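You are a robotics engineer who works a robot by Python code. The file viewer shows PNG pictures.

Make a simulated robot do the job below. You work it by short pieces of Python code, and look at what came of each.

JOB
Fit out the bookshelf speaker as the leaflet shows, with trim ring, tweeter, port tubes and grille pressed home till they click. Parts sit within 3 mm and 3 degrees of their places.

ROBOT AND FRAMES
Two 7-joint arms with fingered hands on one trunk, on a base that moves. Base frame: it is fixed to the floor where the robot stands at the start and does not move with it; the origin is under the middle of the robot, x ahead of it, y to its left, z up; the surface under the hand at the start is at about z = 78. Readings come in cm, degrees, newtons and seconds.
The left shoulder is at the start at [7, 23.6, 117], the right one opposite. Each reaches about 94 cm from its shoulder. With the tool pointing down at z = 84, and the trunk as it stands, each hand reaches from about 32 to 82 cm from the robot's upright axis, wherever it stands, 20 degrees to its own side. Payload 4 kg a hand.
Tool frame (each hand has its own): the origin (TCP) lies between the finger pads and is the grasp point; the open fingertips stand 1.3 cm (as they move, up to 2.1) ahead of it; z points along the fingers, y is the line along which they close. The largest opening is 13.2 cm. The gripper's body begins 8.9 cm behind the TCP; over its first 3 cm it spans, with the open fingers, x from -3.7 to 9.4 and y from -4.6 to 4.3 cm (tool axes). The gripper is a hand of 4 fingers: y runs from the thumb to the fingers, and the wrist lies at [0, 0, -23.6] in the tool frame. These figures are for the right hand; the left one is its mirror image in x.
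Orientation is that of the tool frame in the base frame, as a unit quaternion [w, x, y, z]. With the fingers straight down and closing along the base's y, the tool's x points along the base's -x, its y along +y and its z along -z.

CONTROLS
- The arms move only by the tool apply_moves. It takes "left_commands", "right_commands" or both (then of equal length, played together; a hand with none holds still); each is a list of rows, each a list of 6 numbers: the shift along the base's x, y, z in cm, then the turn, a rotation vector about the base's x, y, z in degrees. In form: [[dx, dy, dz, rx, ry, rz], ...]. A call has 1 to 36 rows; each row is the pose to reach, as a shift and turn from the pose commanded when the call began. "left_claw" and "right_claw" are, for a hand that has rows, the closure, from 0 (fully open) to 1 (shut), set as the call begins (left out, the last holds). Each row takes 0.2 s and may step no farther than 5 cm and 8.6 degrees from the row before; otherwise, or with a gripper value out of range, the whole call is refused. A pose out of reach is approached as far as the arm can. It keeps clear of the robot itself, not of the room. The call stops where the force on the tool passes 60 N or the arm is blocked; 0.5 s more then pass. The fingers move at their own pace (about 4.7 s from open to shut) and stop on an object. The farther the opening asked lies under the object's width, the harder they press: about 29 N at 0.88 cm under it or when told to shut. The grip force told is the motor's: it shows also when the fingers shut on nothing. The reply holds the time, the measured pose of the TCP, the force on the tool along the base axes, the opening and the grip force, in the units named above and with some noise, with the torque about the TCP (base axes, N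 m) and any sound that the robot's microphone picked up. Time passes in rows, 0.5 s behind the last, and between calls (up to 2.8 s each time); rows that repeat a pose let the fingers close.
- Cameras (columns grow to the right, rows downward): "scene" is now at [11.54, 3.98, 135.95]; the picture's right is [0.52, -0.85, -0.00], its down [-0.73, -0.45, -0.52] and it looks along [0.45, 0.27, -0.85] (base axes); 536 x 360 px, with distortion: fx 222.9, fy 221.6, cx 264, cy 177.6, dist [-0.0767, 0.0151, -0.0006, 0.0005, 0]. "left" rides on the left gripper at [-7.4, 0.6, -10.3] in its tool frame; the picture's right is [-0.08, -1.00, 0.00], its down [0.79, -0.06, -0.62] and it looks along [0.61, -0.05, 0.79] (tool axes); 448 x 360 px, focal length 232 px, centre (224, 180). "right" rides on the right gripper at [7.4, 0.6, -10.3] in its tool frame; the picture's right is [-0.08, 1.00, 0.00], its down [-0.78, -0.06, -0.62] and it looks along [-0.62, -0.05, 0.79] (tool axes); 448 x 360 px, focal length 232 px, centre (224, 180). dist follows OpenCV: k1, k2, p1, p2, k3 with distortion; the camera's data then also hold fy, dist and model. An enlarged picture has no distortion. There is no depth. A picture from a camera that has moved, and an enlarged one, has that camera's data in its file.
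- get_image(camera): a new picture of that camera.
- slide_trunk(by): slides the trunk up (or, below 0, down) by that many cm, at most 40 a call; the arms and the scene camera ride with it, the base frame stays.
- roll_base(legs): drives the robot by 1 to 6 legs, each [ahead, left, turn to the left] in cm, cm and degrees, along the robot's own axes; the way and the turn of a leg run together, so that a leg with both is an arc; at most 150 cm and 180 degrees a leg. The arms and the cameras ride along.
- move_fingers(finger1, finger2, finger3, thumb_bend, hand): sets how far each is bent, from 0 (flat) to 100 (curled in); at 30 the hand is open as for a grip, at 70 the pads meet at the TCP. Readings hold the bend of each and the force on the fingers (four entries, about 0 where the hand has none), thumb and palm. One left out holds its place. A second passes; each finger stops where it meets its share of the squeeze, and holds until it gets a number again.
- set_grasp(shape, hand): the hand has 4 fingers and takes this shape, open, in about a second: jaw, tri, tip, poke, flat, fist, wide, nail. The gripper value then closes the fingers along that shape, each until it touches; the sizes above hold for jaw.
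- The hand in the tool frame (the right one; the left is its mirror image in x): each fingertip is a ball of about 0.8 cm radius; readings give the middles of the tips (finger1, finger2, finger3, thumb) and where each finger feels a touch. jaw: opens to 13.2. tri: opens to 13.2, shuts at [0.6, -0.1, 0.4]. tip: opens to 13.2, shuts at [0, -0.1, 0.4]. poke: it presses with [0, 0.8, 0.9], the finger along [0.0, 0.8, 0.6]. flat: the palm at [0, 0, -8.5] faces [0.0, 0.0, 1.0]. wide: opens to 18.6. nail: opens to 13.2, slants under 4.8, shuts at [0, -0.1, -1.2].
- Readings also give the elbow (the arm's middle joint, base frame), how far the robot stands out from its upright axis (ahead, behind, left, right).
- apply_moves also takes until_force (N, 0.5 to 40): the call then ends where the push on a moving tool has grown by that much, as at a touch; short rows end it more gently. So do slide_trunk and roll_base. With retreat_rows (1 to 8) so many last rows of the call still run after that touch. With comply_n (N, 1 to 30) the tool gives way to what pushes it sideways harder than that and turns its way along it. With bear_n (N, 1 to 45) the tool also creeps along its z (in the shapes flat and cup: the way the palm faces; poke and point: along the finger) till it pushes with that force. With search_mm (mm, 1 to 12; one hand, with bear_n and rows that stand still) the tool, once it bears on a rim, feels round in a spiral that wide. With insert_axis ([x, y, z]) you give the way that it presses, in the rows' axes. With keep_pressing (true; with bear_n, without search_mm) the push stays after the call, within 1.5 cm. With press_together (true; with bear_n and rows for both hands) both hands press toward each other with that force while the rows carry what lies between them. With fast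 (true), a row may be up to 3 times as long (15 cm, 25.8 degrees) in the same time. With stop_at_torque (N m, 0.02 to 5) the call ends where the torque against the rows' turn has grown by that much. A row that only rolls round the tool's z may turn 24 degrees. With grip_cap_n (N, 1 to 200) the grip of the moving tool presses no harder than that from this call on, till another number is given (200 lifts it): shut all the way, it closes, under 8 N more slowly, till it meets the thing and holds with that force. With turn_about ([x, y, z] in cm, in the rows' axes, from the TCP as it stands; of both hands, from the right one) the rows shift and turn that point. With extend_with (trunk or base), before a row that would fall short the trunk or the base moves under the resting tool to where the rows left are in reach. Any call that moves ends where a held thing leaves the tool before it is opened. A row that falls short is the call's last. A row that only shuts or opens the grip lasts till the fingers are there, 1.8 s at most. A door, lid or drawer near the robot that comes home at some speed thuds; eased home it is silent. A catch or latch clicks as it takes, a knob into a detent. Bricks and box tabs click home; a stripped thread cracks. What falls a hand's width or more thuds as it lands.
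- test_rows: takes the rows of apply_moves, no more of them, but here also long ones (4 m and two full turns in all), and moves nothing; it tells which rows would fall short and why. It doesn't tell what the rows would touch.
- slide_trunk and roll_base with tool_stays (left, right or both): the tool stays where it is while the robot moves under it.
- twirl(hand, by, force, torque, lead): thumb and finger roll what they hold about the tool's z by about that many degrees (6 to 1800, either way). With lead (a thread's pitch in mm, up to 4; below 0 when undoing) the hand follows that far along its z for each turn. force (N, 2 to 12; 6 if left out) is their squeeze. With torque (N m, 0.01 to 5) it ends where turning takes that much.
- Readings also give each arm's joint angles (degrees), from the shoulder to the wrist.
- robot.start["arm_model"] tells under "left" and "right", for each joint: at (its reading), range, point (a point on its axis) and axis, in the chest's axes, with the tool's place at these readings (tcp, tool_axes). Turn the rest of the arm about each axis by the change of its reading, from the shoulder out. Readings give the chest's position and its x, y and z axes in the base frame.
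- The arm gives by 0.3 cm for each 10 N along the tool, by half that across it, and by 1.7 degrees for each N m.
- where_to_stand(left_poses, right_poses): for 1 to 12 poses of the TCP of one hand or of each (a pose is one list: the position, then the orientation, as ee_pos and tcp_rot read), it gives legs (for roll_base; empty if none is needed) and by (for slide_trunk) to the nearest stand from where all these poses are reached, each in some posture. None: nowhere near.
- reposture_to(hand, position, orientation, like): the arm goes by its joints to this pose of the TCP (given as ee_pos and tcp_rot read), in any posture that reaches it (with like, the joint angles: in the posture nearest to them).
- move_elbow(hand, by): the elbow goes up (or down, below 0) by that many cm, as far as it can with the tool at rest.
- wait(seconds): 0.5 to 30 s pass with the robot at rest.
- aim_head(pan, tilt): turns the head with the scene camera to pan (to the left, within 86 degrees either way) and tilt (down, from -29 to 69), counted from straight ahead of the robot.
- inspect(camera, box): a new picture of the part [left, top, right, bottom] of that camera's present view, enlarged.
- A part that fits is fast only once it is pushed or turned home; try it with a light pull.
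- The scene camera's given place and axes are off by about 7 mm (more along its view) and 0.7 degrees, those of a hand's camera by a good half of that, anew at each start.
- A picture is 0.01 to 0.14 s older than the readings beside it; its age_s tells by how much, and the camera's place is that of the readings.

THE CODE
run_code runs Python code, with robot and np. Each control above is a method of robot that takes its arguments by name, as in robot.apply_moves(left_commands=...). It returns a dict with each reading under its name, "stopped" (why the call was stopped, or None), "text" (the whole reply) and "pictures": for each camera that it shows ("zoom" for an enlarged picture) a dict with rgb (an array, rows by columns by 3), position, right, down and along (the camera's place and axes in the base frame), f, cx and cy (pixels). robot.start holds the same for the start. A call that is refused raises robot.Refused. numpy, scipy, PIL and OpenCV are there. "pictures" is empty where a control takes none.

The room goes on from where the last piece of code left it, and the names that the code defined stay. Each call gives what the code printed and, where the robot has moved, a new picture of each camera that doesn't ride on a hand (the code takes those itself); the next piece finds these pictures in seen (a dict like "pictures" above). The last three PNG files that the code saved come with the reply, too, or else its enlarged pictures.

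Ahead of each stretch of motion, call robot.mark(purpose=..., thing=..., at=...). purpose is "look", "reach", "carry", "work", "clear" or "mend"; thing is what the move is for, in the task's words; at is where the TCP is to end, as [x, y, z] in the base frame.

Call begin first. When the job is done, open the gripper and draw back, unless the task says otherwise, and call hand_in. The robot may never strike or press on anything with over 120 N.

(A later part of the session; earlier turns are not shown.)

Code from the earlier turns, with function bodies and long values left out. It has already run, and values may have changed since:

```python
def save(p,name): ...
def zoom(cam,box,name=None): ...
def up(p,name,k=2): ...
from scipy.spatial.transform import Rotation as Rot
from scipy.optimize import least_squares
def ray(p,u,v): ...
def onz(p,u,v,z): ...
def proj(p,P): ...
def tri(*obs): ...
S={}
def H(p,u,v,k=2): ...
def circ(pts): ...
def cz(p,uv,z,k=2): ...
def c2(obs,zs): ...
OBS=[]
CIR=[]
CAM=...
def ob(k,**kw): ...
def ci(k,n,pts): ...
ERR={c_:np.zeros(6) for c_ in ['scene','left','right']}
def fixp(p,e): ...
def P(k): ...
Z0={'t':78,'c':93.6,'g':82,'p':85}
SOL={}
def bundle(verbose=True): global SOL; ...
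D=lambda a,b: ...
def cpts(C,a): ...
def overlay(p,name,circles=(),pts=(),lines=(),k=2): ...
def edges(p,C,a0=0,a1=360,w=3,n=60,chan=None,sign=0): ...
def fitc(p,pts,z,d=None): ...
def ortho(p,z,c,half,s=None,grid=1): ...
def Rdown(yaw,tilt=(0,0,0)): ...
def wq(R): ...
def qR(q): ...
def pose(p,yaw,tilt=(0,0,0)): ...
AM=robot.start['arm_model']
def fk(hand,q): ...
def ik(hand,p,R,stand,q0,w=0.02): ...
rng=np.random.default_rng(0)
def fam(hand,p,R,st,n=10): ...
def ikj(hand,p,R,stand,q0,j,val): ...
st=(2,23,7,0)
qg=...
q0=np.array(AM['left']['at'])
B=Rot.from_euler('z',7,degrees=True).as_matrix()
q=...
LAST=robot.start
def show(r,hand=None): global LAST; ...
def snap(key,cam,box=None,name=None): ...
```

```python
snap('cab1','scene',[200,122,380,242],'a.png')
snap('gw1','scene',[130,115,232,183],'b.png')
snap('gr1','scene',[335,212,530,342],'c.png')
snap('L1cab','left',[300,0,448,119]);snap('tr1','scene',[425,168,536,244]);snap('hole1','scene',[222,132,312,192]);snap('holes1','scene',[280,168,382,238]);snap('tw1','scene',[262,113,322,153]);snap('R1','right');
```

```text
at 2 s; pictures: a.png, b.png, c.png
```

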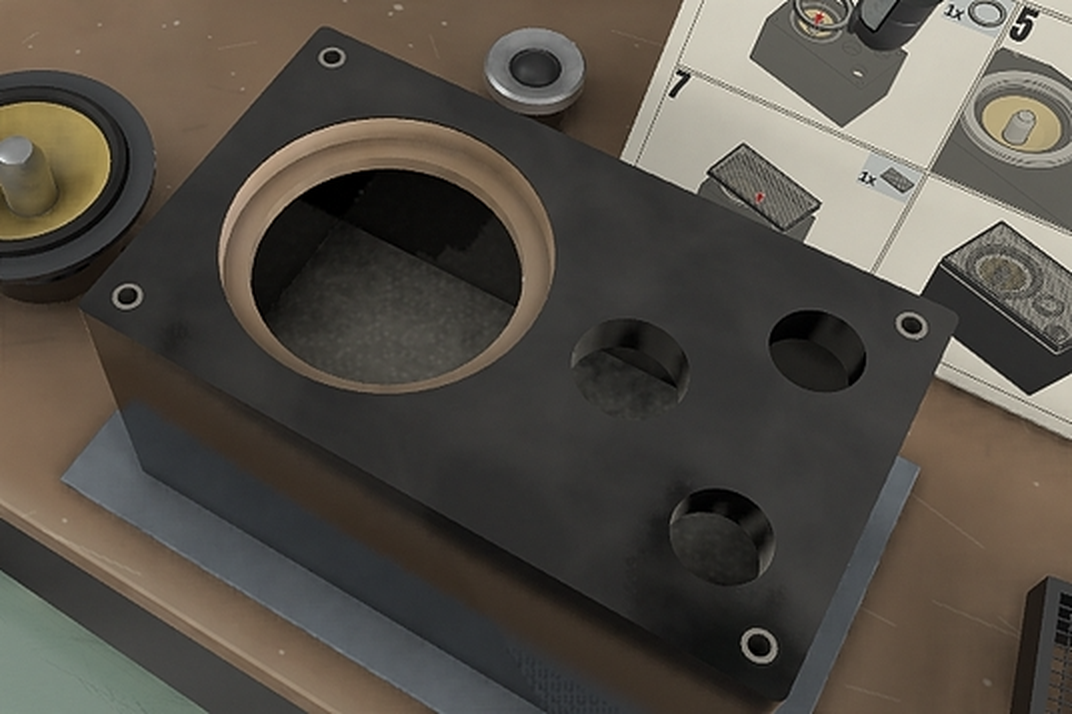

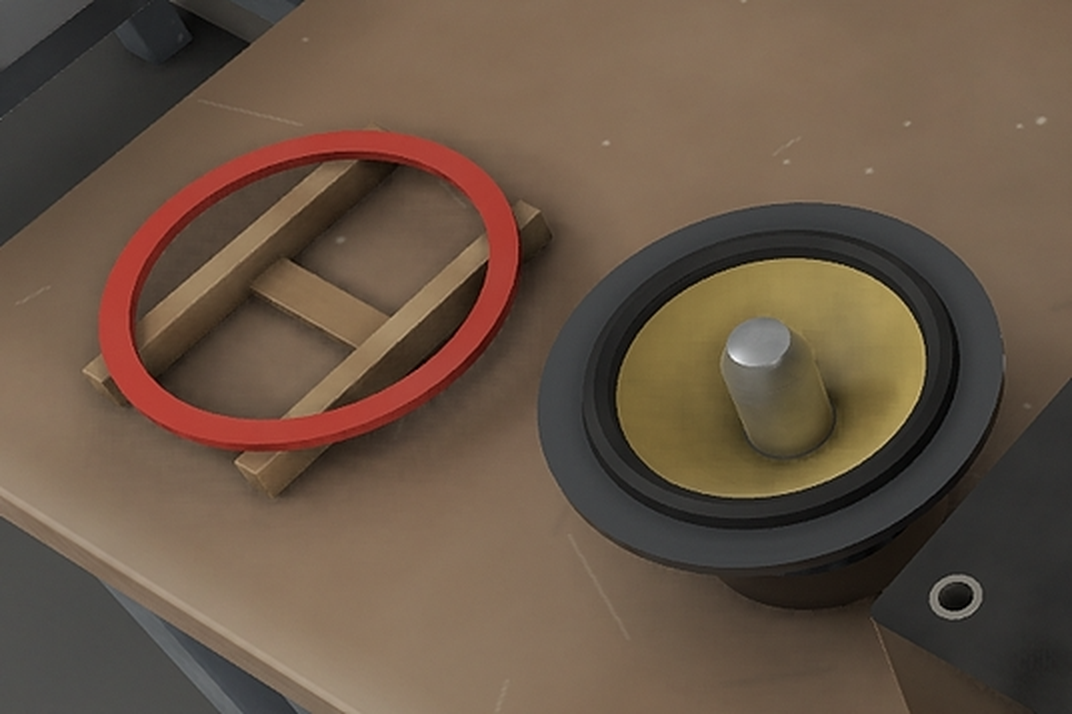

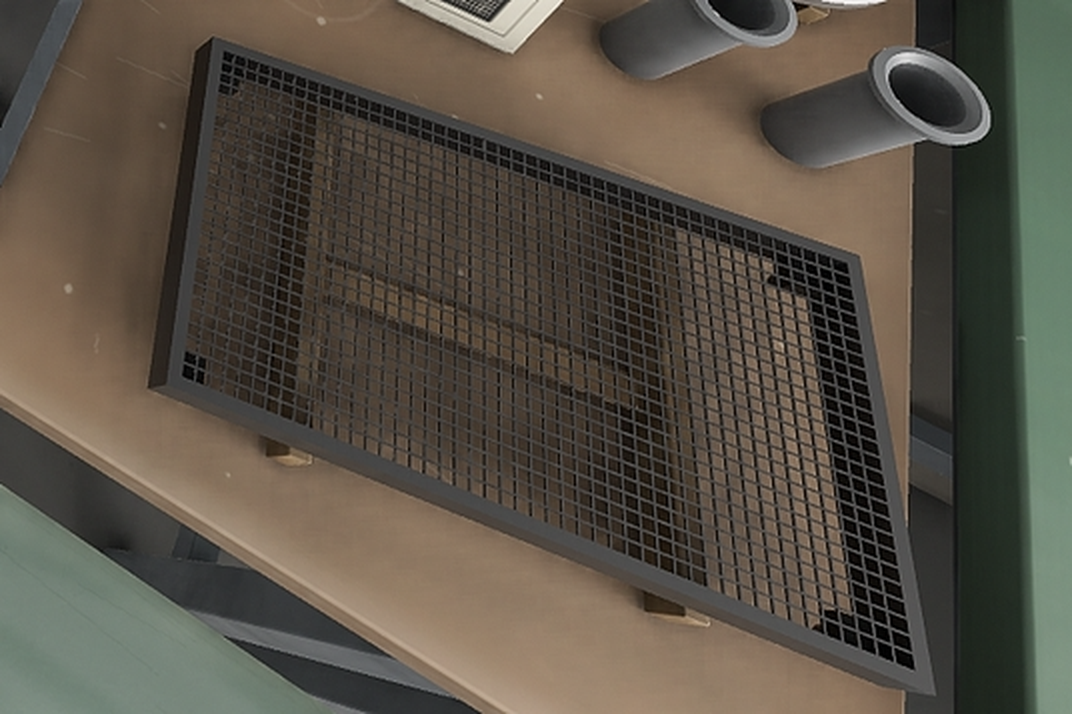

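```python
up(S['L1cab'],'a.png');up(S['R1'],'b.png');up(S['tr1'],'c.png')
```

```text
at 2 s; pictures: a.png, b.png, c.png
```

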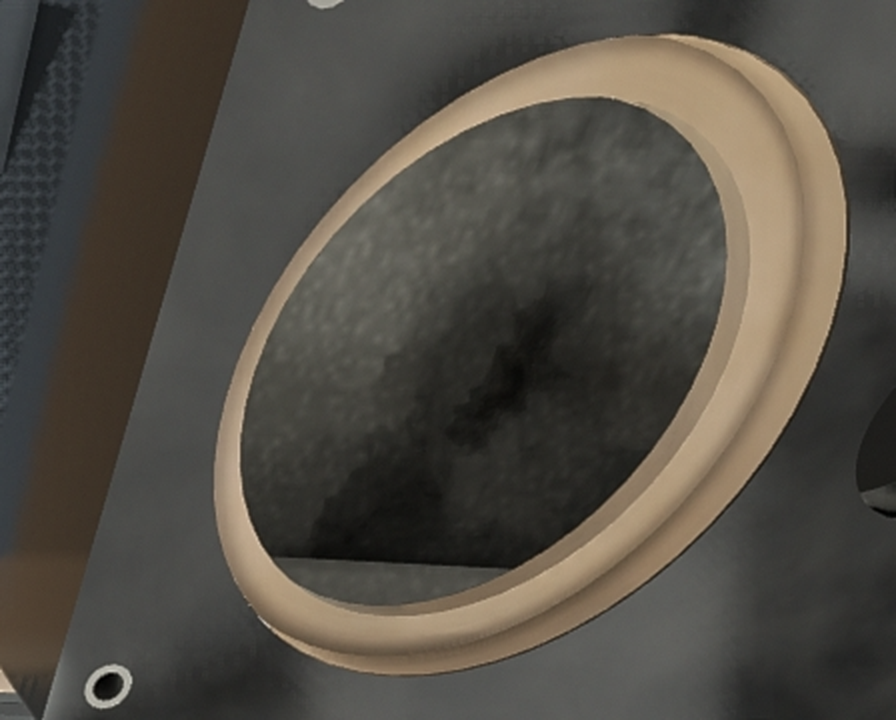

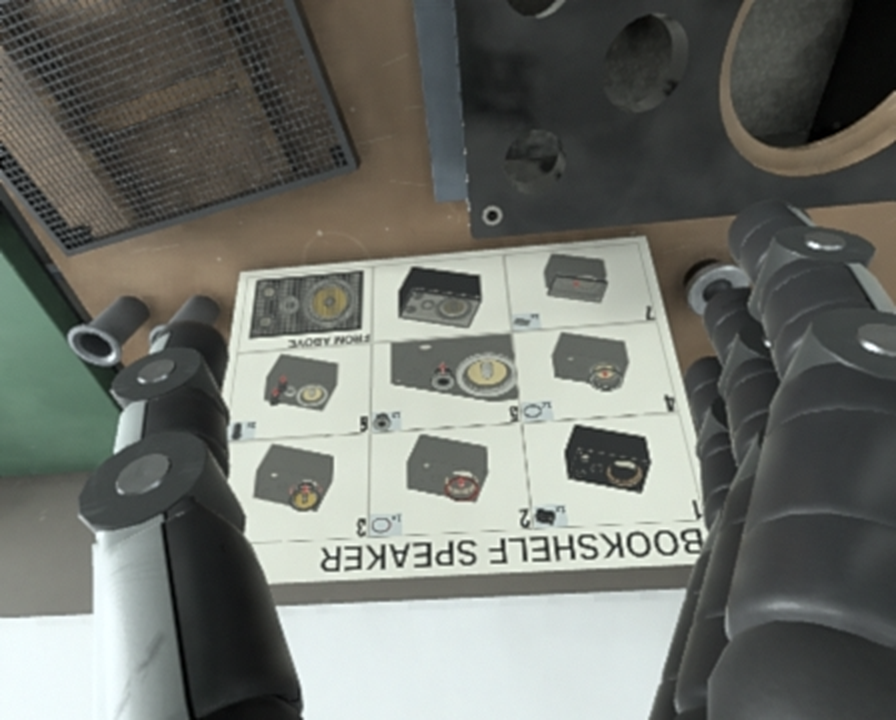

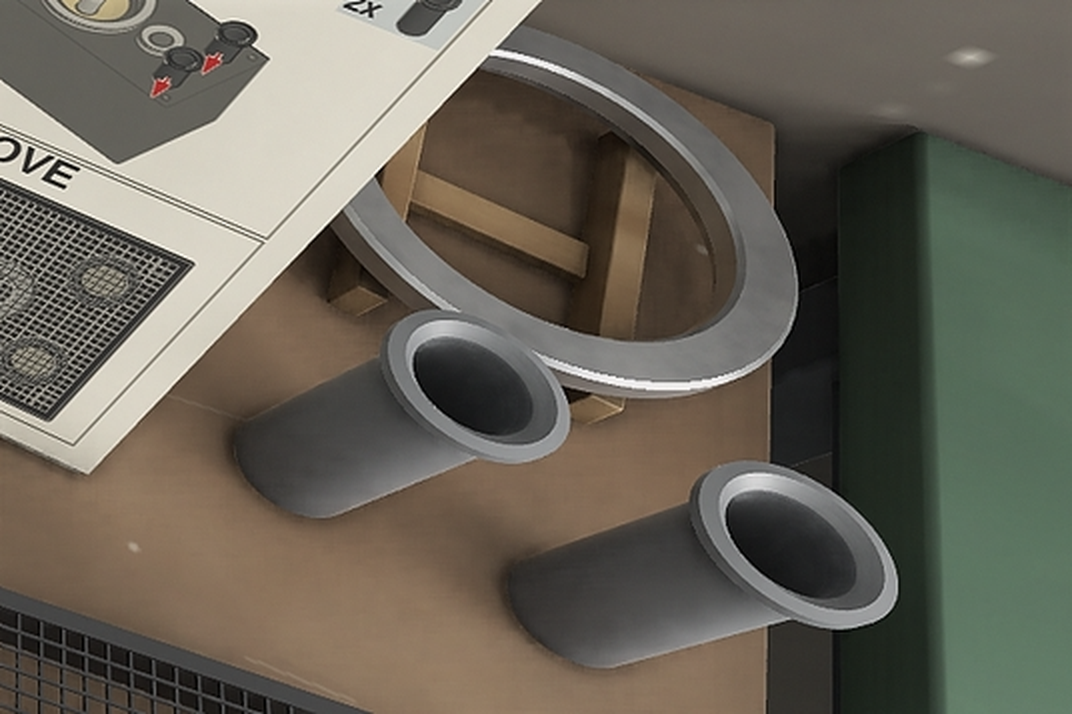

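```python
ob('cab1',cNL=(127,296),cNR=(759,646),cFL=(331,57),cFR=(912,325))
ob('gw1',cNL=(956,597),xplug=(758,342),tL=(606,143),tM=(340,239),tN=(869,171),tO=(907,123),tP=(1027,406))
ob('gw',tM=(383,325),tN=(920,224),tO=(961,180))
ob('L1gw',tM=(190,143),xplug=(633,199),tP=(804,181))
ob('L1cab',cNL=(108,686))
ob('gr1',tA=(320,20),tB=(539,96),tE=(462,272),tF=(68,288),tG=(96,343),tI=(163,126),gFL=(214,37),gFR=(859,256),gNR=(935,695),gNL=(167,385),xNLb=(148,386),xleaf=(512,51))
ob('tr1',tB=(133,547),tK=(774,123),xleaf=(90,472))
ob('R1',cFR=(492,215),xleaf=(241,272),gFR=(68,255),tA=(320,232))
ci('tr1','pR',[(699,505),(718,470),(760,461),(830,490),(885,550),(897,595),(860,626),(790,610),(725,560)])
ci('tr1','pL',[(387,360),(405,322),(445,310),(510,335),(560,390),(568,430),(525,458),(460,445),(410,405)])
bundle(False)
def addc(k,n,C,a0=0,a1=360,w=3,chan=None,sign=0,nn=72):
    global CIR
    p=P(k);C=np.array(C,float)
    for it in range(2):
        e=edges(p,C,a0,a1,w if it==0 else 2,nn,chan,sign);C2,e=fitc(p,e,C[2]);
        if a1-a0>200: C=C2
    CIR[:]=[o for o in CIR if not(o[0]==k and o[1]==n)]; CIR.append((k,n,e));print(k,n,C2,len(e));return C2
for k in ['hole','hole1','Lcab','L1cab']: addc(k,'cW',SOL['cW']-[0,0,0,.1],w=5,chan=[1,0,0],sign=-1)
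addc('R1','cW',SOL['cW'],-110,10,w=3,chan=[1,0,0],sign=-1,nn=24)
CIR[:]=[o for o in CIR if not(o[0]=='cab' and o[1]=='cW')]
for k in ['L1gw']: addc(k,'xwf',SOL['xwf'],w=4,chan=[1,0,-1],sign=1)
addc('gw1','xwf',SOL['xwf'],-30,140,w=4,chan=[1,0,-1],sign=1)
bundle()
print('grille',D('gFL','gFR'),D('gNL','gNR'),D('gFL','gNL'),D('gFR','gNR'),'sockets',D('cNL','cNR'),D('cFL','cFR'),D('cNL','cFL'),D('cNR','cFR'))
# gasket: silhouettes. far side outer edge & near side inner edge are top face; the others are the bottom
def ringfit(keys,c,zt,th,Do,Di,chan,w=5,fixed=None):
    x=np.array([c[0],c[1],zt,th,Do,Di],float);x00=x.copy()
    for it in range(3):
        E=[]
        for k in keys:
            p=P(k);az=np.degrees(np.arctan2(x[1]-p['position'][1],x[0]-p['position'][0]))
            for outer in (1,0):
                for far in (1,0):
                    top=(outer==far);C=np.array([x[0],x[1],x[2]-(0 if top else x[3]),x[4] if outer else x[5]])
                    a=az if far else az+180
                    e=edges(p,C,a-75,a+75,w if it==0 else 2.5,30,chan,-1 if outer else 1)
                    if len(e): E.append((p,e,top,outer))
        def f(x):
            r=[]
            for p,e,top,outer in E:
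                X=np.array([onz(p,u,v,x[2]-(0 if top else x[3])) for u,v in e]);r+=list(np.linalg.norm(X[:,:2]-x[:2],axis=1)-(x[4] if outer else x[5])/2)
            return np.array(r)
        free=[i for i in range(6) if not(fixed and i in fixed)]
        def g(y): xx=x.copy();xx[free]=y;return f(xx)
        s=least_squares(g,x[free],loss='cauchy',f_scale=.04);x[free]=s.x
    return x,round(float(np.median(np.abs(s.fun))),3),len(s.fun)
RED=[1,-1,0]
print(ringfit(['gask','gw1','Lgw','L1gw'],(29,85.2),80.8,.4,13,11.2,RED))
```

```text
res gr tE [1.31 0.77]
  res gr xleaf [ 1.45 -0.84]
  res gw1 tP [  0.31 100.75]
  res L1gw tP [-7.08 -3.69]
hole cW [36.68 46.84 93.41 13.55] 60
hole1 cW [36.68 47.02 93.41 13.58] 72
Lcab cW [36.68 46.98 93.41 13.61] 58
L1cab cW [36.74 47.12 93.41 13.54] 72
R1 cW [36.65 47.05 93.41 13.73] 22
L1gw xwf [33.59 68.29 84.86 13.36] 65
gw1 xwf [33.52 68.22 84.86 13.42] 62
  res gr tE [1.33 0.7 ]
  res gr xleaf [ 1.45 -0.84]
  res gw1 tP [  0.31 101.23]
  res L1gw tP [-7.6  -3.65]
cost 438.95821871934504 {'scene': array([ 0.35, -0.32, -0.15, -0.16, -0.9 , -1.12]), 'left': array([-0.43,  0.06,  0.44,  0.03, -0.05,  0.33]), 'right': array([-0.44,  0.  ,  0.2 , -0.3 ,  0.12, -0.06])} {'t': np.float64(78.33592687227215), 'c': np.float64(93.40560644349672), 'g': np.float64(82.69454044350587), 'p': np.float64(85.55455258459568)}
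cFL [43.28 55.46 93.41]
cFR [46.68 28.72 93.41]
cNL [28.42 53.49 93.41]
cNR [31.8  26.83 93.41]
gFL [47.06 18.2  82.69]
gFR [55.87 -9.83 82.69]
gNL [30.48 13.05 82.69]
gNR [ 39.23 -15.01  82.69]
xNLb [30.47 13.05 80.52]
xleaf [58.93  4.31 79.02]
xplug [33.6  68.26 86.25]
cW [36.76 47.   93.41 13.59]
pL [63.87 -1.08 85.55  4.82]
pR [64.21 -9.17 85.55  4.81]
xwf [33.62 68.21 84.82 13.39]
grille 29.387505913638936 29.39240251578734 17.35969294460985 17.425555838445337 sockets 26.872568042862465 26.962077791150136 14.994346894680545 15.002124525048009
(array([28.76, 86.82, 79.83,  0.41, 13.38, 11.53]), 0.045, 404)
at 2 s; pictures: none, as the robot has not moved
```

```python
OBS[:]=[o for o in OBS if o[1] not in('tP',) and not (o[0]=='gr' and o[1] in('tE','xleaf'))]
ob('gask',xs1=(360,600),xs2=(134,496));ob('gw1',xs1=(235,461),xs2=(84,371),xs3=(522,201));ob('L1gw',xs1=(320,348),xs2=(188,342),xs3=(279,54));ob('Lgw',xs1=(231,664));ob('gask',xs3=(801,226))
bundle()
print('grille',D('gFL','gFR'),D('gNL','gNR'),D('gFL','gNL'),D('gFR','gNR'),'sockets',D('cNL','cNR'),D('cFL','cFR'),D('cNL','cFL'),D('cNR','cFR'))
x,_,_=ringfit(['gask','gw1','Lgw','L1gw'],(28.8,86),80.5,.4,13.2,11.4,RED);print(x,_)
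for k in ['gask','gw1','Lgw','L1gw']: print(k,ringfit([k],x[:2],x[2],.4,x[4],x[5],RED,fixed=[2,3]))
for k in S: print(k,S[k]['position'],S[k]['along'].round(4).tolist())
```

```text
cost 66.99648645051614 {'scene': array([ 0.33, -0.33, -0.19, -0.17, -0.89, -1.12]), 'left': array([-0.41,  0.06,  0.43, -0.01, -0.07,  0.32]), 'right': array([-0.43,  0.  ,  0.18, -0.31,  0.12, -0.09])} {'t': np.float64(78.29347607210897), 'c': np.float64(93.45026998356877), 'g': np.float64(82.67260161105803), 'p': np.float64(85.53496357873904)}
cFL [43.25 55.46 93.45]
cFR [46.65 28.73 93.45]
cNL [28.4  53.49 93.45]
cNR [31.78 26.84 93.45]
gFL [47.07 18.21 82.67]
gFR [55.9  -9.85 82.67]
gNL [30.48 13.06 82.67]
gNR [ 39.24 -15.03  82.67]
xNLb [30.47 13.06 80.5 ]
xleaf [59.05  4.27 78.94]
xplug [33.57 68.25 86.3 ]
xs1 [22.74 82.87 79.54]
xs2 [21.87 89.67 79.63]
xs3 [35.45 84.44 79.62]
cW [36.73 47.   93.45 13.58]
pL [63.9  -1.08 85.53  4.83]
pR [64.24 -9.18 85.53  4.82]
xwf [33.59 68.2  84.88 13.38]
grille 29.41349632451272 29.425015926159837 17.37273716328487 17.44245197550363 sockets 26.85855617746684 26.948095165705478 14.986947307935498 14.989785060032077
[28.74 86.81 79.87  0.41 13.38 11.52] 401
gask (array([28.78, 86.77, 79.87,  0.4 , 13.41, 11.51]), 0.009, 118)
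gw1 (array([28.76, 86.99, 79.87,  0.4 , 13.43, 11.53]), 0.01, 116)
Lgw (array([28.66, 86.74, 79.87,  0.4 , 13.37, 11.46]), 0.007, 51)
L1gw (array([28.71, 86.82, 79.87,  0.4 , 13.34, 11.52]), 0.019, 120)
cab [ 11.54   3.98 135.95] [0.4467, 0.2741, -0.8516]
gw [ 11.54   3.98 135.95] [0.4467, 0.2741, -0.8516]
Lcab [ 43.45  43.36 129.79] [-0.6151, -0.0497, -0.7869]
Lgw [ 43.45  43.36 129.79] [-0.6151, -0.0497, -0.7869]
tr [ 11.54   3.98 135.95] [0.4467, 0.2741, -0.8516]
Rtr [ 33.62  -0.66 123.17] [0.613, -0.0481, -0.7886]
gr [ 11.54   3.98 135.95] [0.4467, 0.2741, -0.8516]
Rgr [ 33.62  -0.66 123.17] [0.613, -0.0481, -0.7886]
Lgr [ 43.45  43.36 129.79] [-0.6151, -0.0497, -0.7869]
hole [ 11.54   3.98 135.95] [0.4467, 0.2741, -0.8516]
gask [ 11.54   3.98 135.95] [0.4467, 0.2741, -0.8516]
under [ 11.54   3.98 135.95] [0.4467, 0.2741, -0.8516]
tw [ 11.54   3.98 135.95] [0.4467, 0.2741, -0.8516]
lf [ 11.54   3.98 135.95] [0.4467, 0.2741, -0.8516]
R0 [ 33.62  -0.66 123.17] [0.613, -0.0481, -0.7886]
L1 [ 40.5   70.76 129.56] [-0.6075, -0.1156, -0.7859]
L1gw [ 40.5   70.76 129.56] [-0.6075, -0.1156, -0.7859]
cab1 [ 12.82  28.34 135.95] [0.4154, 0.3195, -0.8517]
gw1 [ 12.82  28.34 135.95] [0.4154, 0.3195, -0.8517]
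gr1 [ 12.82  28.34 135.95] [0.4154, 0.3195, -0.8517]
L1cab [ 40.5   70.76 129.56] [-0.6075, -0.1156, -0.7859]
tr1 [ 12.82  28.34 135.95] [0.4154, 0.3195, -0.8517]
hole1 [ 12.82  28.34 135.95] [0.4154, 0.3195, -0.8517]
holes1 [ 12.82  28.34 135.95] [0.4154, 0.3195, -0.8517]
tw1 [ 12.82  28.34 135.95] [0.4154, 0.3195, -0.8517]
R1 [ 35.26  25.98 123.14] [0.6152, 0.0148, -0.7882]
at 2 s; pictures: none, as the robot has not moved
```

```python
from scipy.spatial.transform import Slerp
from scipy.ndimage import gaussian_filter1d
def cur(hand): return np.array(LAST[hand+'_ee_pos'],float),qR(LAST[hand+'_tcp_rot'])
def mkrows(hand,wps,R1=None,v=4.0,w=7.5,rnd=2.0,rspan=(0,1),n=None,via=None):
    p0,R0=cur(hand);W=np.array([p0]+[np.array(a,float) for a in wps])
    d=np.r_[0,np.cumsum(np.linalg.norm(np.diff(W,axis=0),axis=1))];L=max(d[-1],1e-6)
    s=np.linspace(0,L,401);X=np.stack([np.interp(s,d,W[:,i]) for i in range(3)],1)
    if len(wps)>1 and rnd>0:
        pad=np.r_[2*X[0]-X[:0:-1],X,2*X[-1]-X[-2::-1]];X=gaussian_filter1d(pad,rnd/L*400,axis=0)[400:801]
    rv=np.zeros(3) if R1 is None else (R1*R0.inv()).as_rotvec()
    if via is not None and np.sign(rv[2])!=via: a=np.linalg.norm(rv);rv=rv/a*(a-2*np.pi)
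    ang=np.degrees(np.linalg.norm(rv))
    if n is None: n=int(np.ceil(max(L/v,ang/w/(rspan[1]-rspan[0]),1.4)*1.3))
    n=min(n,36)
    t=(np.arange(n)+.5)/n;vel=np.minimum(1,np.minimum(t,1-t)/.23);u=np.cumsum(vel)/vel.sum()
    rows=[]
    for ui in u:
        p=np.array([np.interp(ui*L,s,X[:,i]) for i in range(3)]);f=np.clip((ui-rspan[0])/(rspan[1]-rspan[0]),0,1)
        rows.append([float(a) for a in np.r_[p-p0,np.degrees(rv)*f]])
    return rows
def go(hand,wps,R1=None,claw=None,v=4.0,w=7.5,rnd=2.0,rspan=(0,1),n=None,hold=0,test=False,via=None,**kw):
    rows=mkrows(hand,wps,R1,v,w,rnd,rspan,n,via);rows+= [rows[-1]]*min(hold,36-len(rows))
    if test: print(robot.test_rows(**{hand+'_commands':rows})['text']);return
    a={hand+'_commands':rows}
    if claw is not None: a[hand+'_claw']=float(claw)
    return show(robot.apply_moves(**a,**kw),hand)
def rel(hand,rows,claw=None,**kw):
    a={hand+'_commands':[[float(x) for x in (list(r_)+[0,0,0])[:6]] for r_ in rows]}
    if claw is not None: a[hand+'_claw']=float(claw)
    return show(robot.apply_moves(**a,**kw),hand)
go('left',[[28.8,86.4,100],[28.8,86.4,90]],Rdown(97),test=True)
robot.mark(purpose='reach',thing='gasket ring',at=[28.8,85.3,90])
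r=show(robot.set_grasp(shape='tri',hand='left'),'left')
```

```text
every row is in reach
left fingertips at the last pose, as now bent (base frame): [[21.0, 87.7, 89.6], [21.3, 85.4, 89.6], [21.6, 83.1, 89.6], [36.2, 87.2, 89.7]]
time: 3.3
left_ee_pos: [33.29, 69.44, 119.38]
left_tcp_rot: [-0.001, -0.053, 0.999, -0.001]
left_ft_force: [0.5, 0.6, -1.4]
left_wrist_torque: [0.0, -0.02, 0.01]
left_gripper_width: 13.17
left_grip_force: 0.1
left_shape: tri
left_bend: [30.0, 30.0, 6.0, 28.0]
left_finger forces: [0.0, 0.0, 0.0, 0.0, 0.0, 0.1]
left_fingertips: [[-2.29, 7.32, 0.6], [-0.03, 7.34, 0.54], [2.24, 9.78, -0.85], [0.0, -7.66, 0.29]]
left_joint angles: [8.3, 146.7, 6.7, 108.2, -83.0, 58.2, -158.8]
left_elbow: [3.33, 65.87, 146.5]
robot x, y, heading: [1.93, 23.26, 6.2]
chest position: [2.04, 23.37, 116.96]
at 3 s; pictures: scene
```

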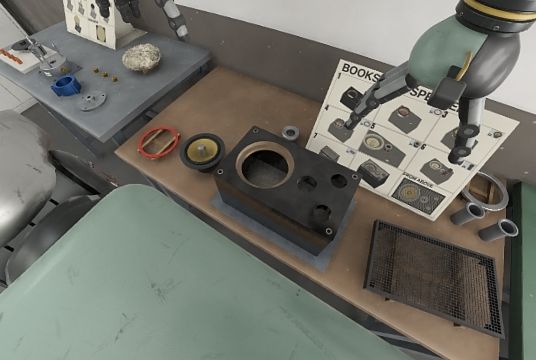

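```python
r=go('left',[[28.9,85.3,100],[28.9,85.3,88]],Rdown(97),claw=0.48)
snap('L2','left',None,'a.png')
snap('gw2','scene',[120,95,240,175],'b.png');
```

```text
time: 7.6
left_ee_pos: [28.81, 85.34, 88.1]
left_tcp_rot: [0.002, 0.75, -0.662, 0.001]
left_ft_force: [0.2, -0.4, -0.2]
left_wrist_torque: [-0.02, -0.01, 0.0]
left_gripper_width: 6.85
left_grip_force: 0.2
left_shape: tri
left_bend: [49.0, 49.0, 1.0, 49.0]
left_finger forces: [0.1, 0.1, 0.0, 0.0, 0.0, 0.1]
left_fingertips: [[-2.32, 4.23, 0.51], [-0.05, 4.17, 0.42], [2.26, 10.31, -1.14], [-0.03, -4.33, 0.35]]
left_joint angles: [13.1, 114.5, -33.5, 108.5, -64.5, 16.8, -76.6]
left_elbow: [2.55, 79.2, 129.96]
left joints allow a turn about the tool's z of: [100.0, -250.0]
robot x, y, heading: [1.93, 23.26, 6.2]
chest position: [2.02, 23.47, 117.01]
at 8 s; pictures: scene, a.png, b.png
```

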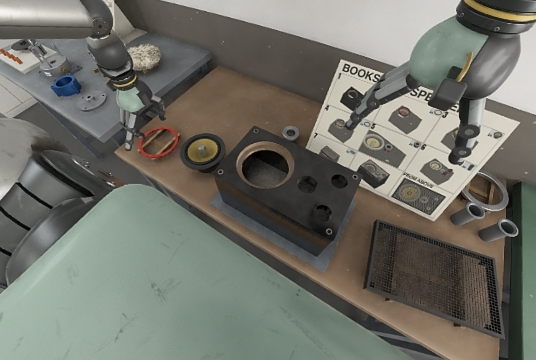

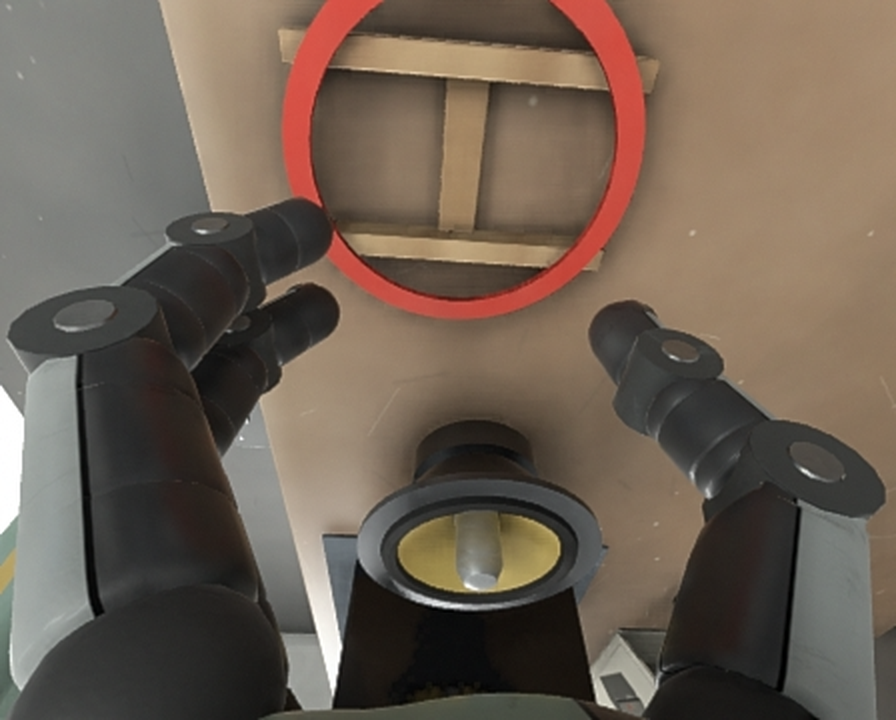

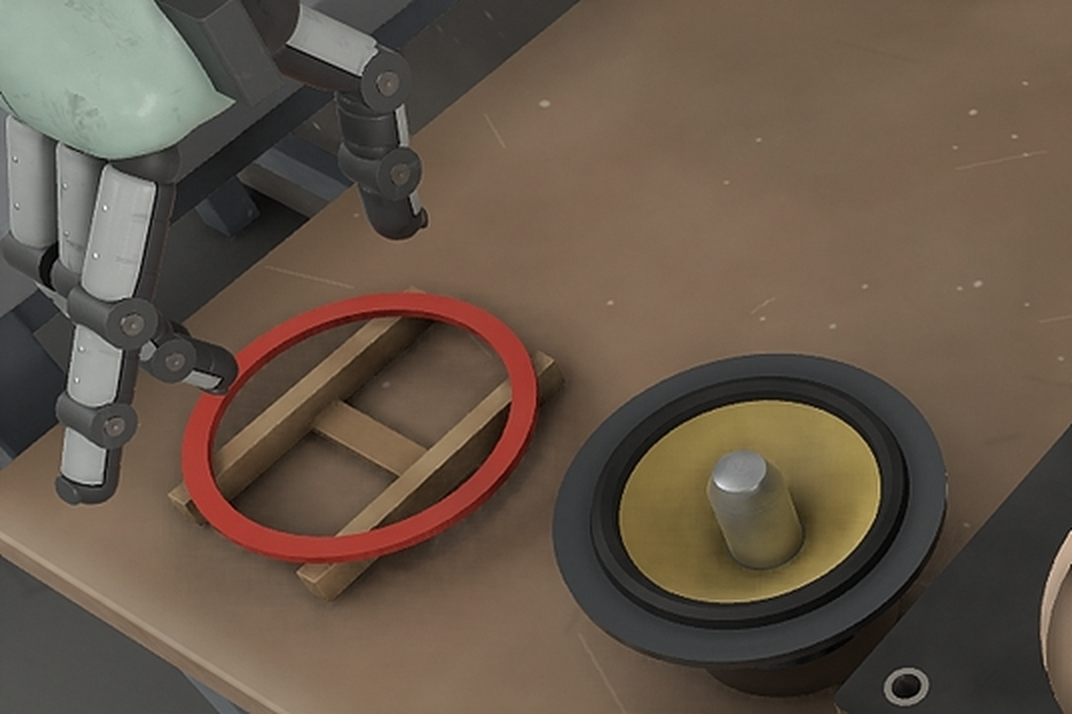

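```python
def tool2w(k,X): t,R=S[k]['tcp'];return t+R.apply(X)
def w2tool(k,X): t,R=S[k]['tcp'];return R.inv().apply(np.array(X)-t)
def ontx(k,u,v,x):
    o,d=ray(*H(P(k),u,v));t,R=S[k]['tcp'];o=R.inv().apply(o-t);d=R.inv().apply(d);return o+d*(x-o[0])/d[0]
print('f1 dip',ontx('L2',208,226,-3.25),'pip',ontx('L2',85,315,-3.35),'thumb dip',ontx('L2',680,350,-1),'pip',ontx('L2',817,462,-1.1))
print('tip',ontx('L2',299,232,-2.32),ontx('L2',620,334,0))
ob('L2',tM=(533,101),tL=(693,233),xs2=(279,29),xs3=(602,252),xplug=(482,579))
ZP={}
snap('L2g','left',[125,0,345,177],'a.png');snap('L2w','left',[170,200,310,312],'b.png')
bundle()
x,_,_=ringfit(['gw1','L1gw','L2g'],(28.8,86.7),80,.4,13.3,11.4,RED);print(x,_)
for k in ['gask','gw1','Lgw','L1gw','L2g']: print(k,ringfit([k],x[:2],x[2],.4,x[4],x[5],RED,fixed=[2,3]))
overlay(P('L2'),'c.png',pts=[tool2w('L2',t) for t in LAST['left_fingertips']],circles=[[x[0],x[1],x[2],x[4]]])
```

```text
f1 dip [-3.25  5.61 -1.07] pip [-3.35  5.87 -4.55] thumb dip [-1.   -4.86 -1.2 ] pip [-1.1  -5.97 -4.59]
tip [-2.32  4.47  1.07] [ 0.   -4.33  0.85]
cost 73.18748341466625 {'scene': array([ 0.11, -0.13, -0.35, -0.19, -0.97, -1.19]), 'left': array([-0.62,  0.31,  0.57, -0.09, -0.06,  0.25]), 'right': array([-0.36, -0.2 ,  0.01, -0.24,  0.18, -0.17])} {'t': np.float64(78.18077449027176), 'c': np.float64(93.37216815810527), 'g': np.float64(82.58338299223162), 'p': np.float64(85.4367183764946)}
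cFL [42.89 55.65 93.37]
cFR [46.34 28.86 93.37]
cNL [28.01 53.65 93.37]
cNR [31.44 26.95 93.37]
gFL [46.76 18.33 82.58]
gFR [55.65 -9.76 82.58]
gNL [30.15 13.13 82.58]
gNR [ 38.98 -14.99  82.58]
xNLb [30.14 13.14 80.41]
xleaf [58.79  4.38 78.83]
xplug [33.17 68.49 86.16]
xs1 [22.28 83.14 79.41]
xs2 [21.4  90.01 79.46]
xs3 [35.02 84.7  79.5 ]
cW [36.37 47.16 93.37 13.61]
pL [63.66 -0.97 85.44  4.83]
pR [64.02 -9.09 85.44  4.83]
xwf [33.19 68.43 84.77 13.42]
[28.28 87.01 79.92  0.39 13.41 11.51] 311
gask (array([28.26, 86.85, 79.92,  0.4 , 13.4 , 11.51]), 0.007, 118)
gw1 (array([28.29, 87.02, 79.92,  0.4 , 13.43, 11.53]), 0.009, 116)
Lgw (array([28.23, 86.96, 79.92,  0.4 , 13.4 , 11.49]), 0.008, 51)
L1gw (array([28.29, 86.97, 79.92,  0.4 , 13.35, 11.53]), 0.017, 120)
L2g (array([28.25, 86.96, 79.92,  0.4 , 13.31, 11.41]), 0.006, 74)
at 8 s; pictures: a.png, b.png, c.png
```

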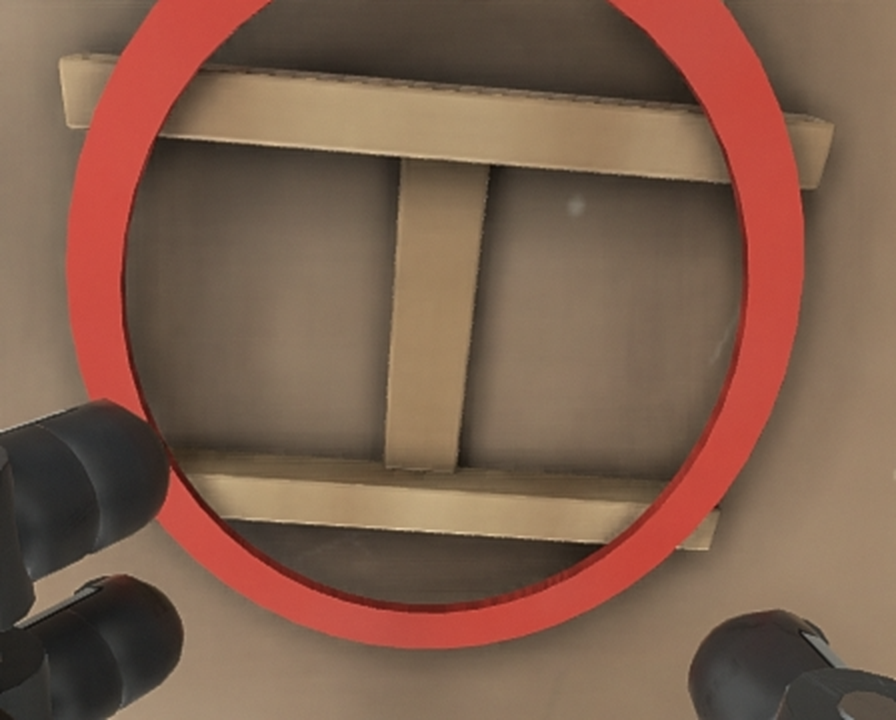

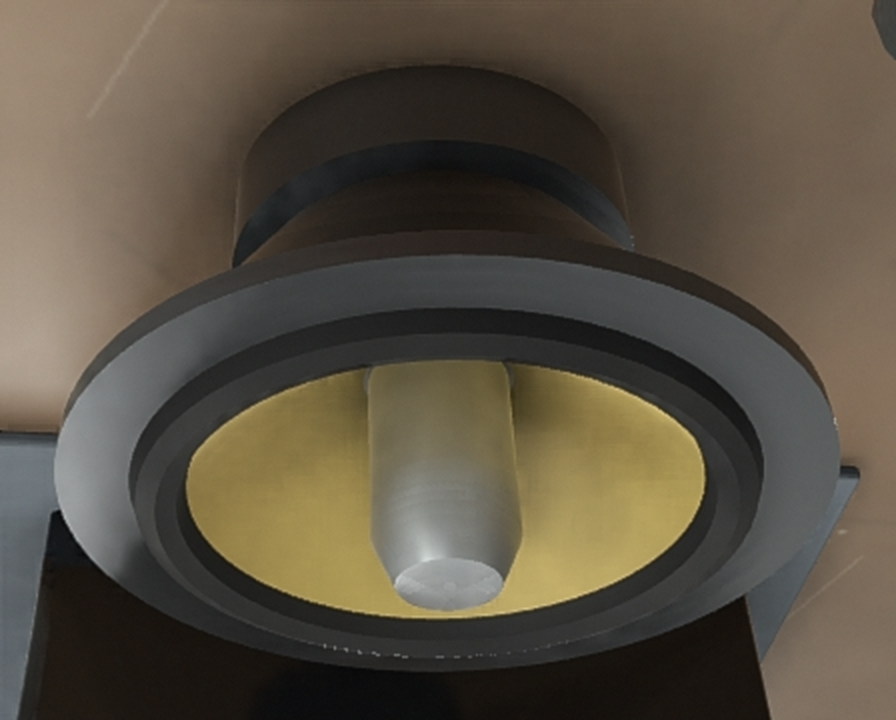

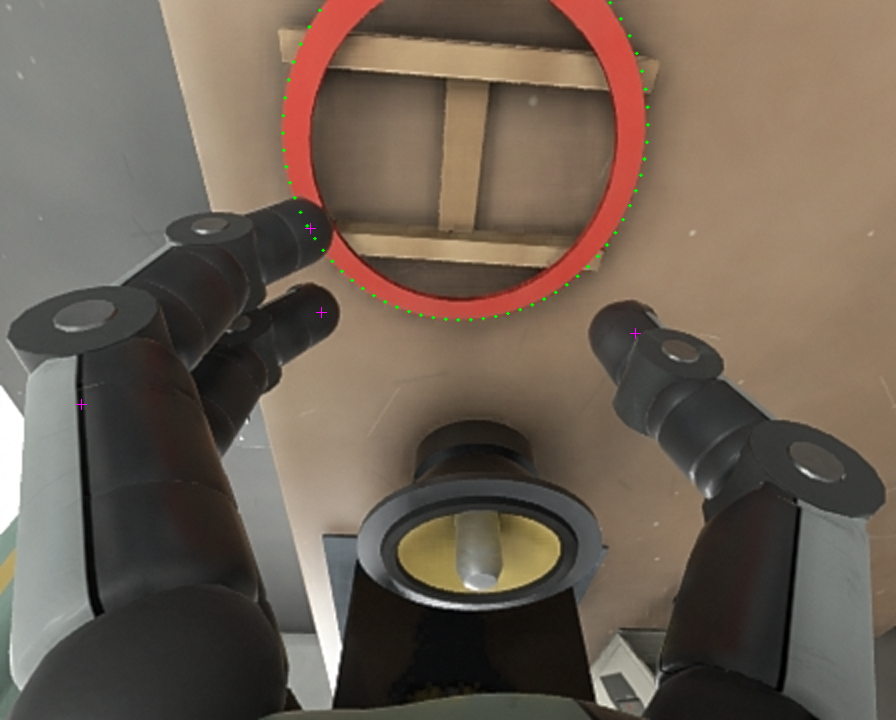

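```python
KN=[]  # known world points (key,u,v,X,sigma px)
def kn(k,u,v,X,s=2.0): KN.append((k,(u+.5)/2-.5,(v+.5)/2-.5,np.array(X,float),s))
ft=LAST['left_fingertips']
# the camera's nominal pose in the tool is exact, so take the tool's pose from the picture's own data
NOM={'left':(np.array([-7.4,.6,-10.3]),None),'right':(np.array([7.4,.6,-10.3]),None)}
kn('L2g',106,465,tool2w('L2g',ft[0]));kn('L2g',127,632,tool2w('L2g',ft[1]));kn('L2g',761,679,tool2w('L2g',ft[3]))
STAND0={'cab','gw','tr','gr','Lcab','Lgw','Lgr','Rtr','Rgr','hole','gask','under','tw','lf','R0'}
ST=np.zeros(3);GERR={}
def stfix(p,s):
    R=Rot.from_euler('z',s[2],degrees=True);q=dict(p);q['position']=R.apply(p['position'])+[s[0],s[1],0]
    for a in('right','down','along'): q[a]=R.apply(p[a])
    return q
def P(k):
    p=fixp(S[k],ERR[CAM[k]]+GERR.get(k,0));return stfix(p,ST) if k in STAND0 else p
def onzv(p,uv,z):
    uv=np.asarray(uv,float);d=p['along']+np.outer((uv[:,0]-p['cx'])/p['f'],p['right'])+np.outer((uv[:,1]-p['cy'])/p.get('fy',p['f']),p['down'])
    return p['position']+d*((z-p['position'][2])/d[:,2])[:,None]
def bundle(verbose=True):
    global SOL,ST
    names=sorted({o[1] for o in OBS}); cn=sorted({o[1] for o in CIR})
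    cams=list(ERR); x0=list(np.concatenate([ERR[c_] for c_ in cams])); idx={}
    idx['ST']=len(x0);x0+=list(ST)
    for z in Z0: idx['z'+z]=len(x0); x0.append(Z0[z])
    for n in names:
        oo=[o for o in OBS if o[1]==n]
        X=onz(P(oo[0][0]),oo[0][2],oo[0][3],Z0[n[0]])[:2] if n[0] in Z0 else tri(*[(P(o[0]),o[2],o[3]) for o in oo])[0]
        idx[n]=len(x0); x0+=list(X)
    for n in cn:
        o=[o for o in CIR if o[1]==n][0]; z=Z0.get(n[0],SOL.get(n,[0,0,84])[2])
        q=circ(onzv(P(o[0]),o[2],z))
        idx[n]=len(x0); x0+=[q[0],q[1],q[2]]+([] if n[0] in Z0 else [z])
    grp={}
    for k in sorted({o[0] for o in OBS}|{o[0] for o in CIR}|{o[0] for o in KN}):
        g=(CAM[k],)+tuple(np.round(S[k]['position'],2))
        for g2 in set(grp.values()):
            if g2[0]==g[0] and np.abs(np.array(g2[1:])-S[k]['position']).max()<0.02: g=g2
        grp[k]=g
        if g not in idx: idx[g]=len(x0); x0+=[0]*6
    def get(x,n):
        i=idx[n]
        if n in cn: return np.array([x[i],x[i+1],x[idx['z'+n[0]]] if n[0] in Z0 else x[i+3],x[i+2]])
        return np.array([x[i],x[i+1],x[idx['z'+n[0]]] if n[0] in Z0 else x[i+2]])
    cache={}
    def res(x,det=False):
        r=[];st=x[idx['ST']:idx['ST']+3];pp={}
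        for k,g in grp.items():
            e=x[6*cams.index(CAM[k]):][:6]+x[idx[g]:idx[g]+6];key=(k,e.tobytes(),st.tobytes())
            if key not in cache:
                p=fixp(S[k],e);cache[key]=stfix(p,st) if k in STAND0 else p
            pp[k]=cache[key]
        for k,n,u,v in OBS:
            e=(proj(pp[k],get(x,n))-[u,v]); r+=list(e/0.6)
            if det and np.abs(e).max()>1.2: print('  res',k,n,e)
        for k,u,v,X,s in KN:
            e=proj(pp[k],X)-[u,v]; r+=list(e/s)
            if det and np.abs(e).max()>s: print('  kn',k,e)
        for k,n,pts in CIR:
            C=get(x,n);p=pp[k];X=onzv(p,pts,C[2]);d=X[:,:2]-C[:2]
            e=(np.linalg.norm(d,axis=1)-C[3]/2)*p['f']/np.linalg.norm(X-p['position'],axis=1)
            r+=list(e/0.6/max(1,np.sqrt(len(e)/16)))
            if det and np.sqrt((e**2).mean())>.8: print('  cres',k,n,np.sqrt((e**2).mean()).round(2))
        for i,c_ in enumerate(cams):
            s=1 if c_=='scene' else .6
            r+=list(x[6*i:6*i+6]/(s*np.array([.5,.5,.7,.6,.6,.6])))
        for g in set(grp.values()): r+=list(x[idx[g]:idx[g]+6]/np.array([.05,.05,.05,.1,.1,.1]))
        r.append((x[idx['zt']]-78)/0.5);r+=list(st/[.3,.3,.2])
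        for n,(v,s) in ZP.items(): r.append((x[idx[n]]-v)/s)
        return np.array(r)
    s=least_squares(res,np.array(x0,float),loss='soft_l1',f_scale=2,max_nfev=30); x=s.x; res(x,True)
    for i,c_ in enumerate(cams): ERR[c_]=x[6*i:6*i+6].copy()
    ST=x[idx['ST']:idx['ST']+3].copy()
    for k,g in grp.items(): GERR[k]=x[idx[g]:idx[g]+6].copy()
    for z in Z0: Z0[z]=float(x[idx['z'+z]])
    SOL.update({n:get(x,n) for n in names+cn})
    if verbose:
        print('cost',round(s.cost,1),ERR,{k:round(v,2) for k,v in Z0.items()},ST)
        for n in names+cn:
            if n[0]!='t': print(n,SOL[n])
addc('L2w','xwf',SOL['xwf'],185,355,w=5,chan=None,sign=0,nn=40)
bundle()
x,_,_=ringfit(['gw1','L1gw','L2g'],(28.4,86.9),80,.4,13.3,11.4,RED);print(x,_)
for k in ['gask','gw1','Lgw','L1gw','L2g']: print(k,ringfit([k],x[:2],x[2],.4,x[4],x[5],RED,fixed=[2,3]))
GK=x
```

```text
L2w xwf [32.99 68.62 84.77 13.14] 8
  kn L2g [ 2.12 -1.74]
  cres gw xwf 1.15
  cres Lgw xwf 0.87
cost 98.8 {'scene': array([ 0.24,  0.04, -0.56, -0.15, -0.9 , -1.03]), 'left': array([-0.45,  0.32,  0.47,  0.01, -0.19,  0.34]), 'right': array([-0.66, -0.2 , -0.01, -0.24,  0.08, -0.03])} {'t': 77.98, 'c': 93.26, 'g': 82.39, 'p': 85.26} [-0.08 -0.16 -0.06]
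cFL [43.04 55.45 93.26]
cFR [46.4  28.5  93.26]
cNL [28.06 53.49 93.26]
cNR [31.41 26.62 93.26]
gFL [46.8  17.92 82.39]
gFR [ 55.62 -10.36  82.39]
gNL [30.07 12.76 82.39]
gNR [ 38.84 -15.55  82.39]
xNLb [30.07 12.76 80.2 ]
xleaf [58.84  3.85 78.62]
xplug [33.32 68.4  86.03]
xs1 [22.42 83.18 79.24]
xs2 [21.55 90.11 79.28]
xs3 [35.24 84.72 79.32]
cW [36.45 46.93 93.26 13.69]
pL [63.71 -1.55 85.26  4.86]
pR [64.03 -9.71 85.26  4.85]
xwf [33.33 68.34 84.62 13.5 ]
[28.45 87.   79.76  0.39 13.49 11.58] 314
gask (array([28.45, 86.99, 79.76,  0.4 , 13.51, 11.59]), 0.007, 118)
gw1 (array([28.43, 87.  , 79.76,  0.4 , 13.5 , 11.58]), 0.008, 116)
Lgw (array([28.48, 86.99, 79.76,  0.4 , 13.45, 11.52]), 0.008, 51)
L1gw (array([28.47, 87.02, 79.76,  0.4 , 13.43, 11.59]), 0.019, 120)
L2g (array([28.47, 86.98, 79.76,  0.4 , 13.48, 11.55]), 0.006, 75)
at 8 s; pictures: none, as the robot has not moved
```

```python
Rg=Rdown(97);tg=np.array([GK[0],GK[1],79.95])-Rg.apply([-1.17,-.08,0]);print(tg)
robot.mark(purpose='reach',thing='gasket ring',at=tg.tolist())
r=go('left',[tg+[0,0,4],tg],Rg,v=1.5,until_force=6)
snap('L3','left',None,'a.png')
if not r['stopped']:
    r=rel('left',[[0,0,0]]*2,claw=1-7.85/13.2)
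    snap('L4','left',None,'b.png');snap('gw4','scene',[120,105,210,165],'c.png')
```

```text
[28.51 85.83 79.95]
time: 11.3
left_ee_pos: [28.41, 85.56, 79.94]
left_tcp_rot: [-0.001, 0.749, -0.662, -0.003]
left_ft_force: [-0.5, 0.5, 0.2]
left_wrist_torque: [0.0, 0.0, -0.01]
left_gripper_width: 6.85
left_grip_force: 0.1
left_shape: tri
left_bend: [49.0, 49.0, 1.0, 49.0]
left_finger forces: [0.0, 0.1, 0.1, 0.0, 0.1, 0.1]
left_fingertips: [[-2.32, 4.23, 0.51], [-0.05, 4.17, 0.42], [2.26, 10.31, -1.14], [-0.03, -4.33, 0.35]]
left_joint angles: [8.8, 106.8, -37.6, 105.7, -58.6, 8.3, -77.7]
left_elbow: [4.14, 80.91, 125.7]
left joints allow a turn about the tool's z of: [100.0, -250.0]
robot x, y, heading: [1.93, 23.26, 6.2]
chest position: [1.99, 23.44, 117.04]
time: 12.8
left_ee_pos: [28.42, 85.56, 79.98]
left_tcp_rot: [-0.001, 0.75, -0.662, -0.004]
left_ft_force: [0.6, 0.4, -0.5]
left_mean force: [-0.04, 0.16, 0.22]
left_wrist_torque: [0.0, 0.0, -0.06]
left_gripper_width: 7.63
left_grip_force: 0.1
left_shape: tri
left_bend: [47.0, 47.0, 1.0, 47.0]
left_finger forces: [1.3, 2.7, 0.0, 0.1, 4.5, 0.0]
left_fingertips: [[-2.26, 4.66, 0.48], [0.0, 4.5, 0.57], [2.26, 10.31, -1.14], [0.08, -4.75, 0.46]]
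left_touch: [[-2.4, 5.71, 0.15], [0.13, 5.56, 0.25], -, [0.22, -5.58, 0.23]]
left_joint angles: [8.9, 106.8, -37.7, 105.7, -58.5, 8.3, -77.7]
left_elbow: [4.14, 80.91, 125.7]
left joints allow a turn about the tool's z of: [100.0, -250.0]
robot x, y, heading: [1.93, 23.26, 6.2]
chest position: [1.98, 23.43, 117.04]
at 13 s; pictures: scene, a.png, b.png, c.png
```

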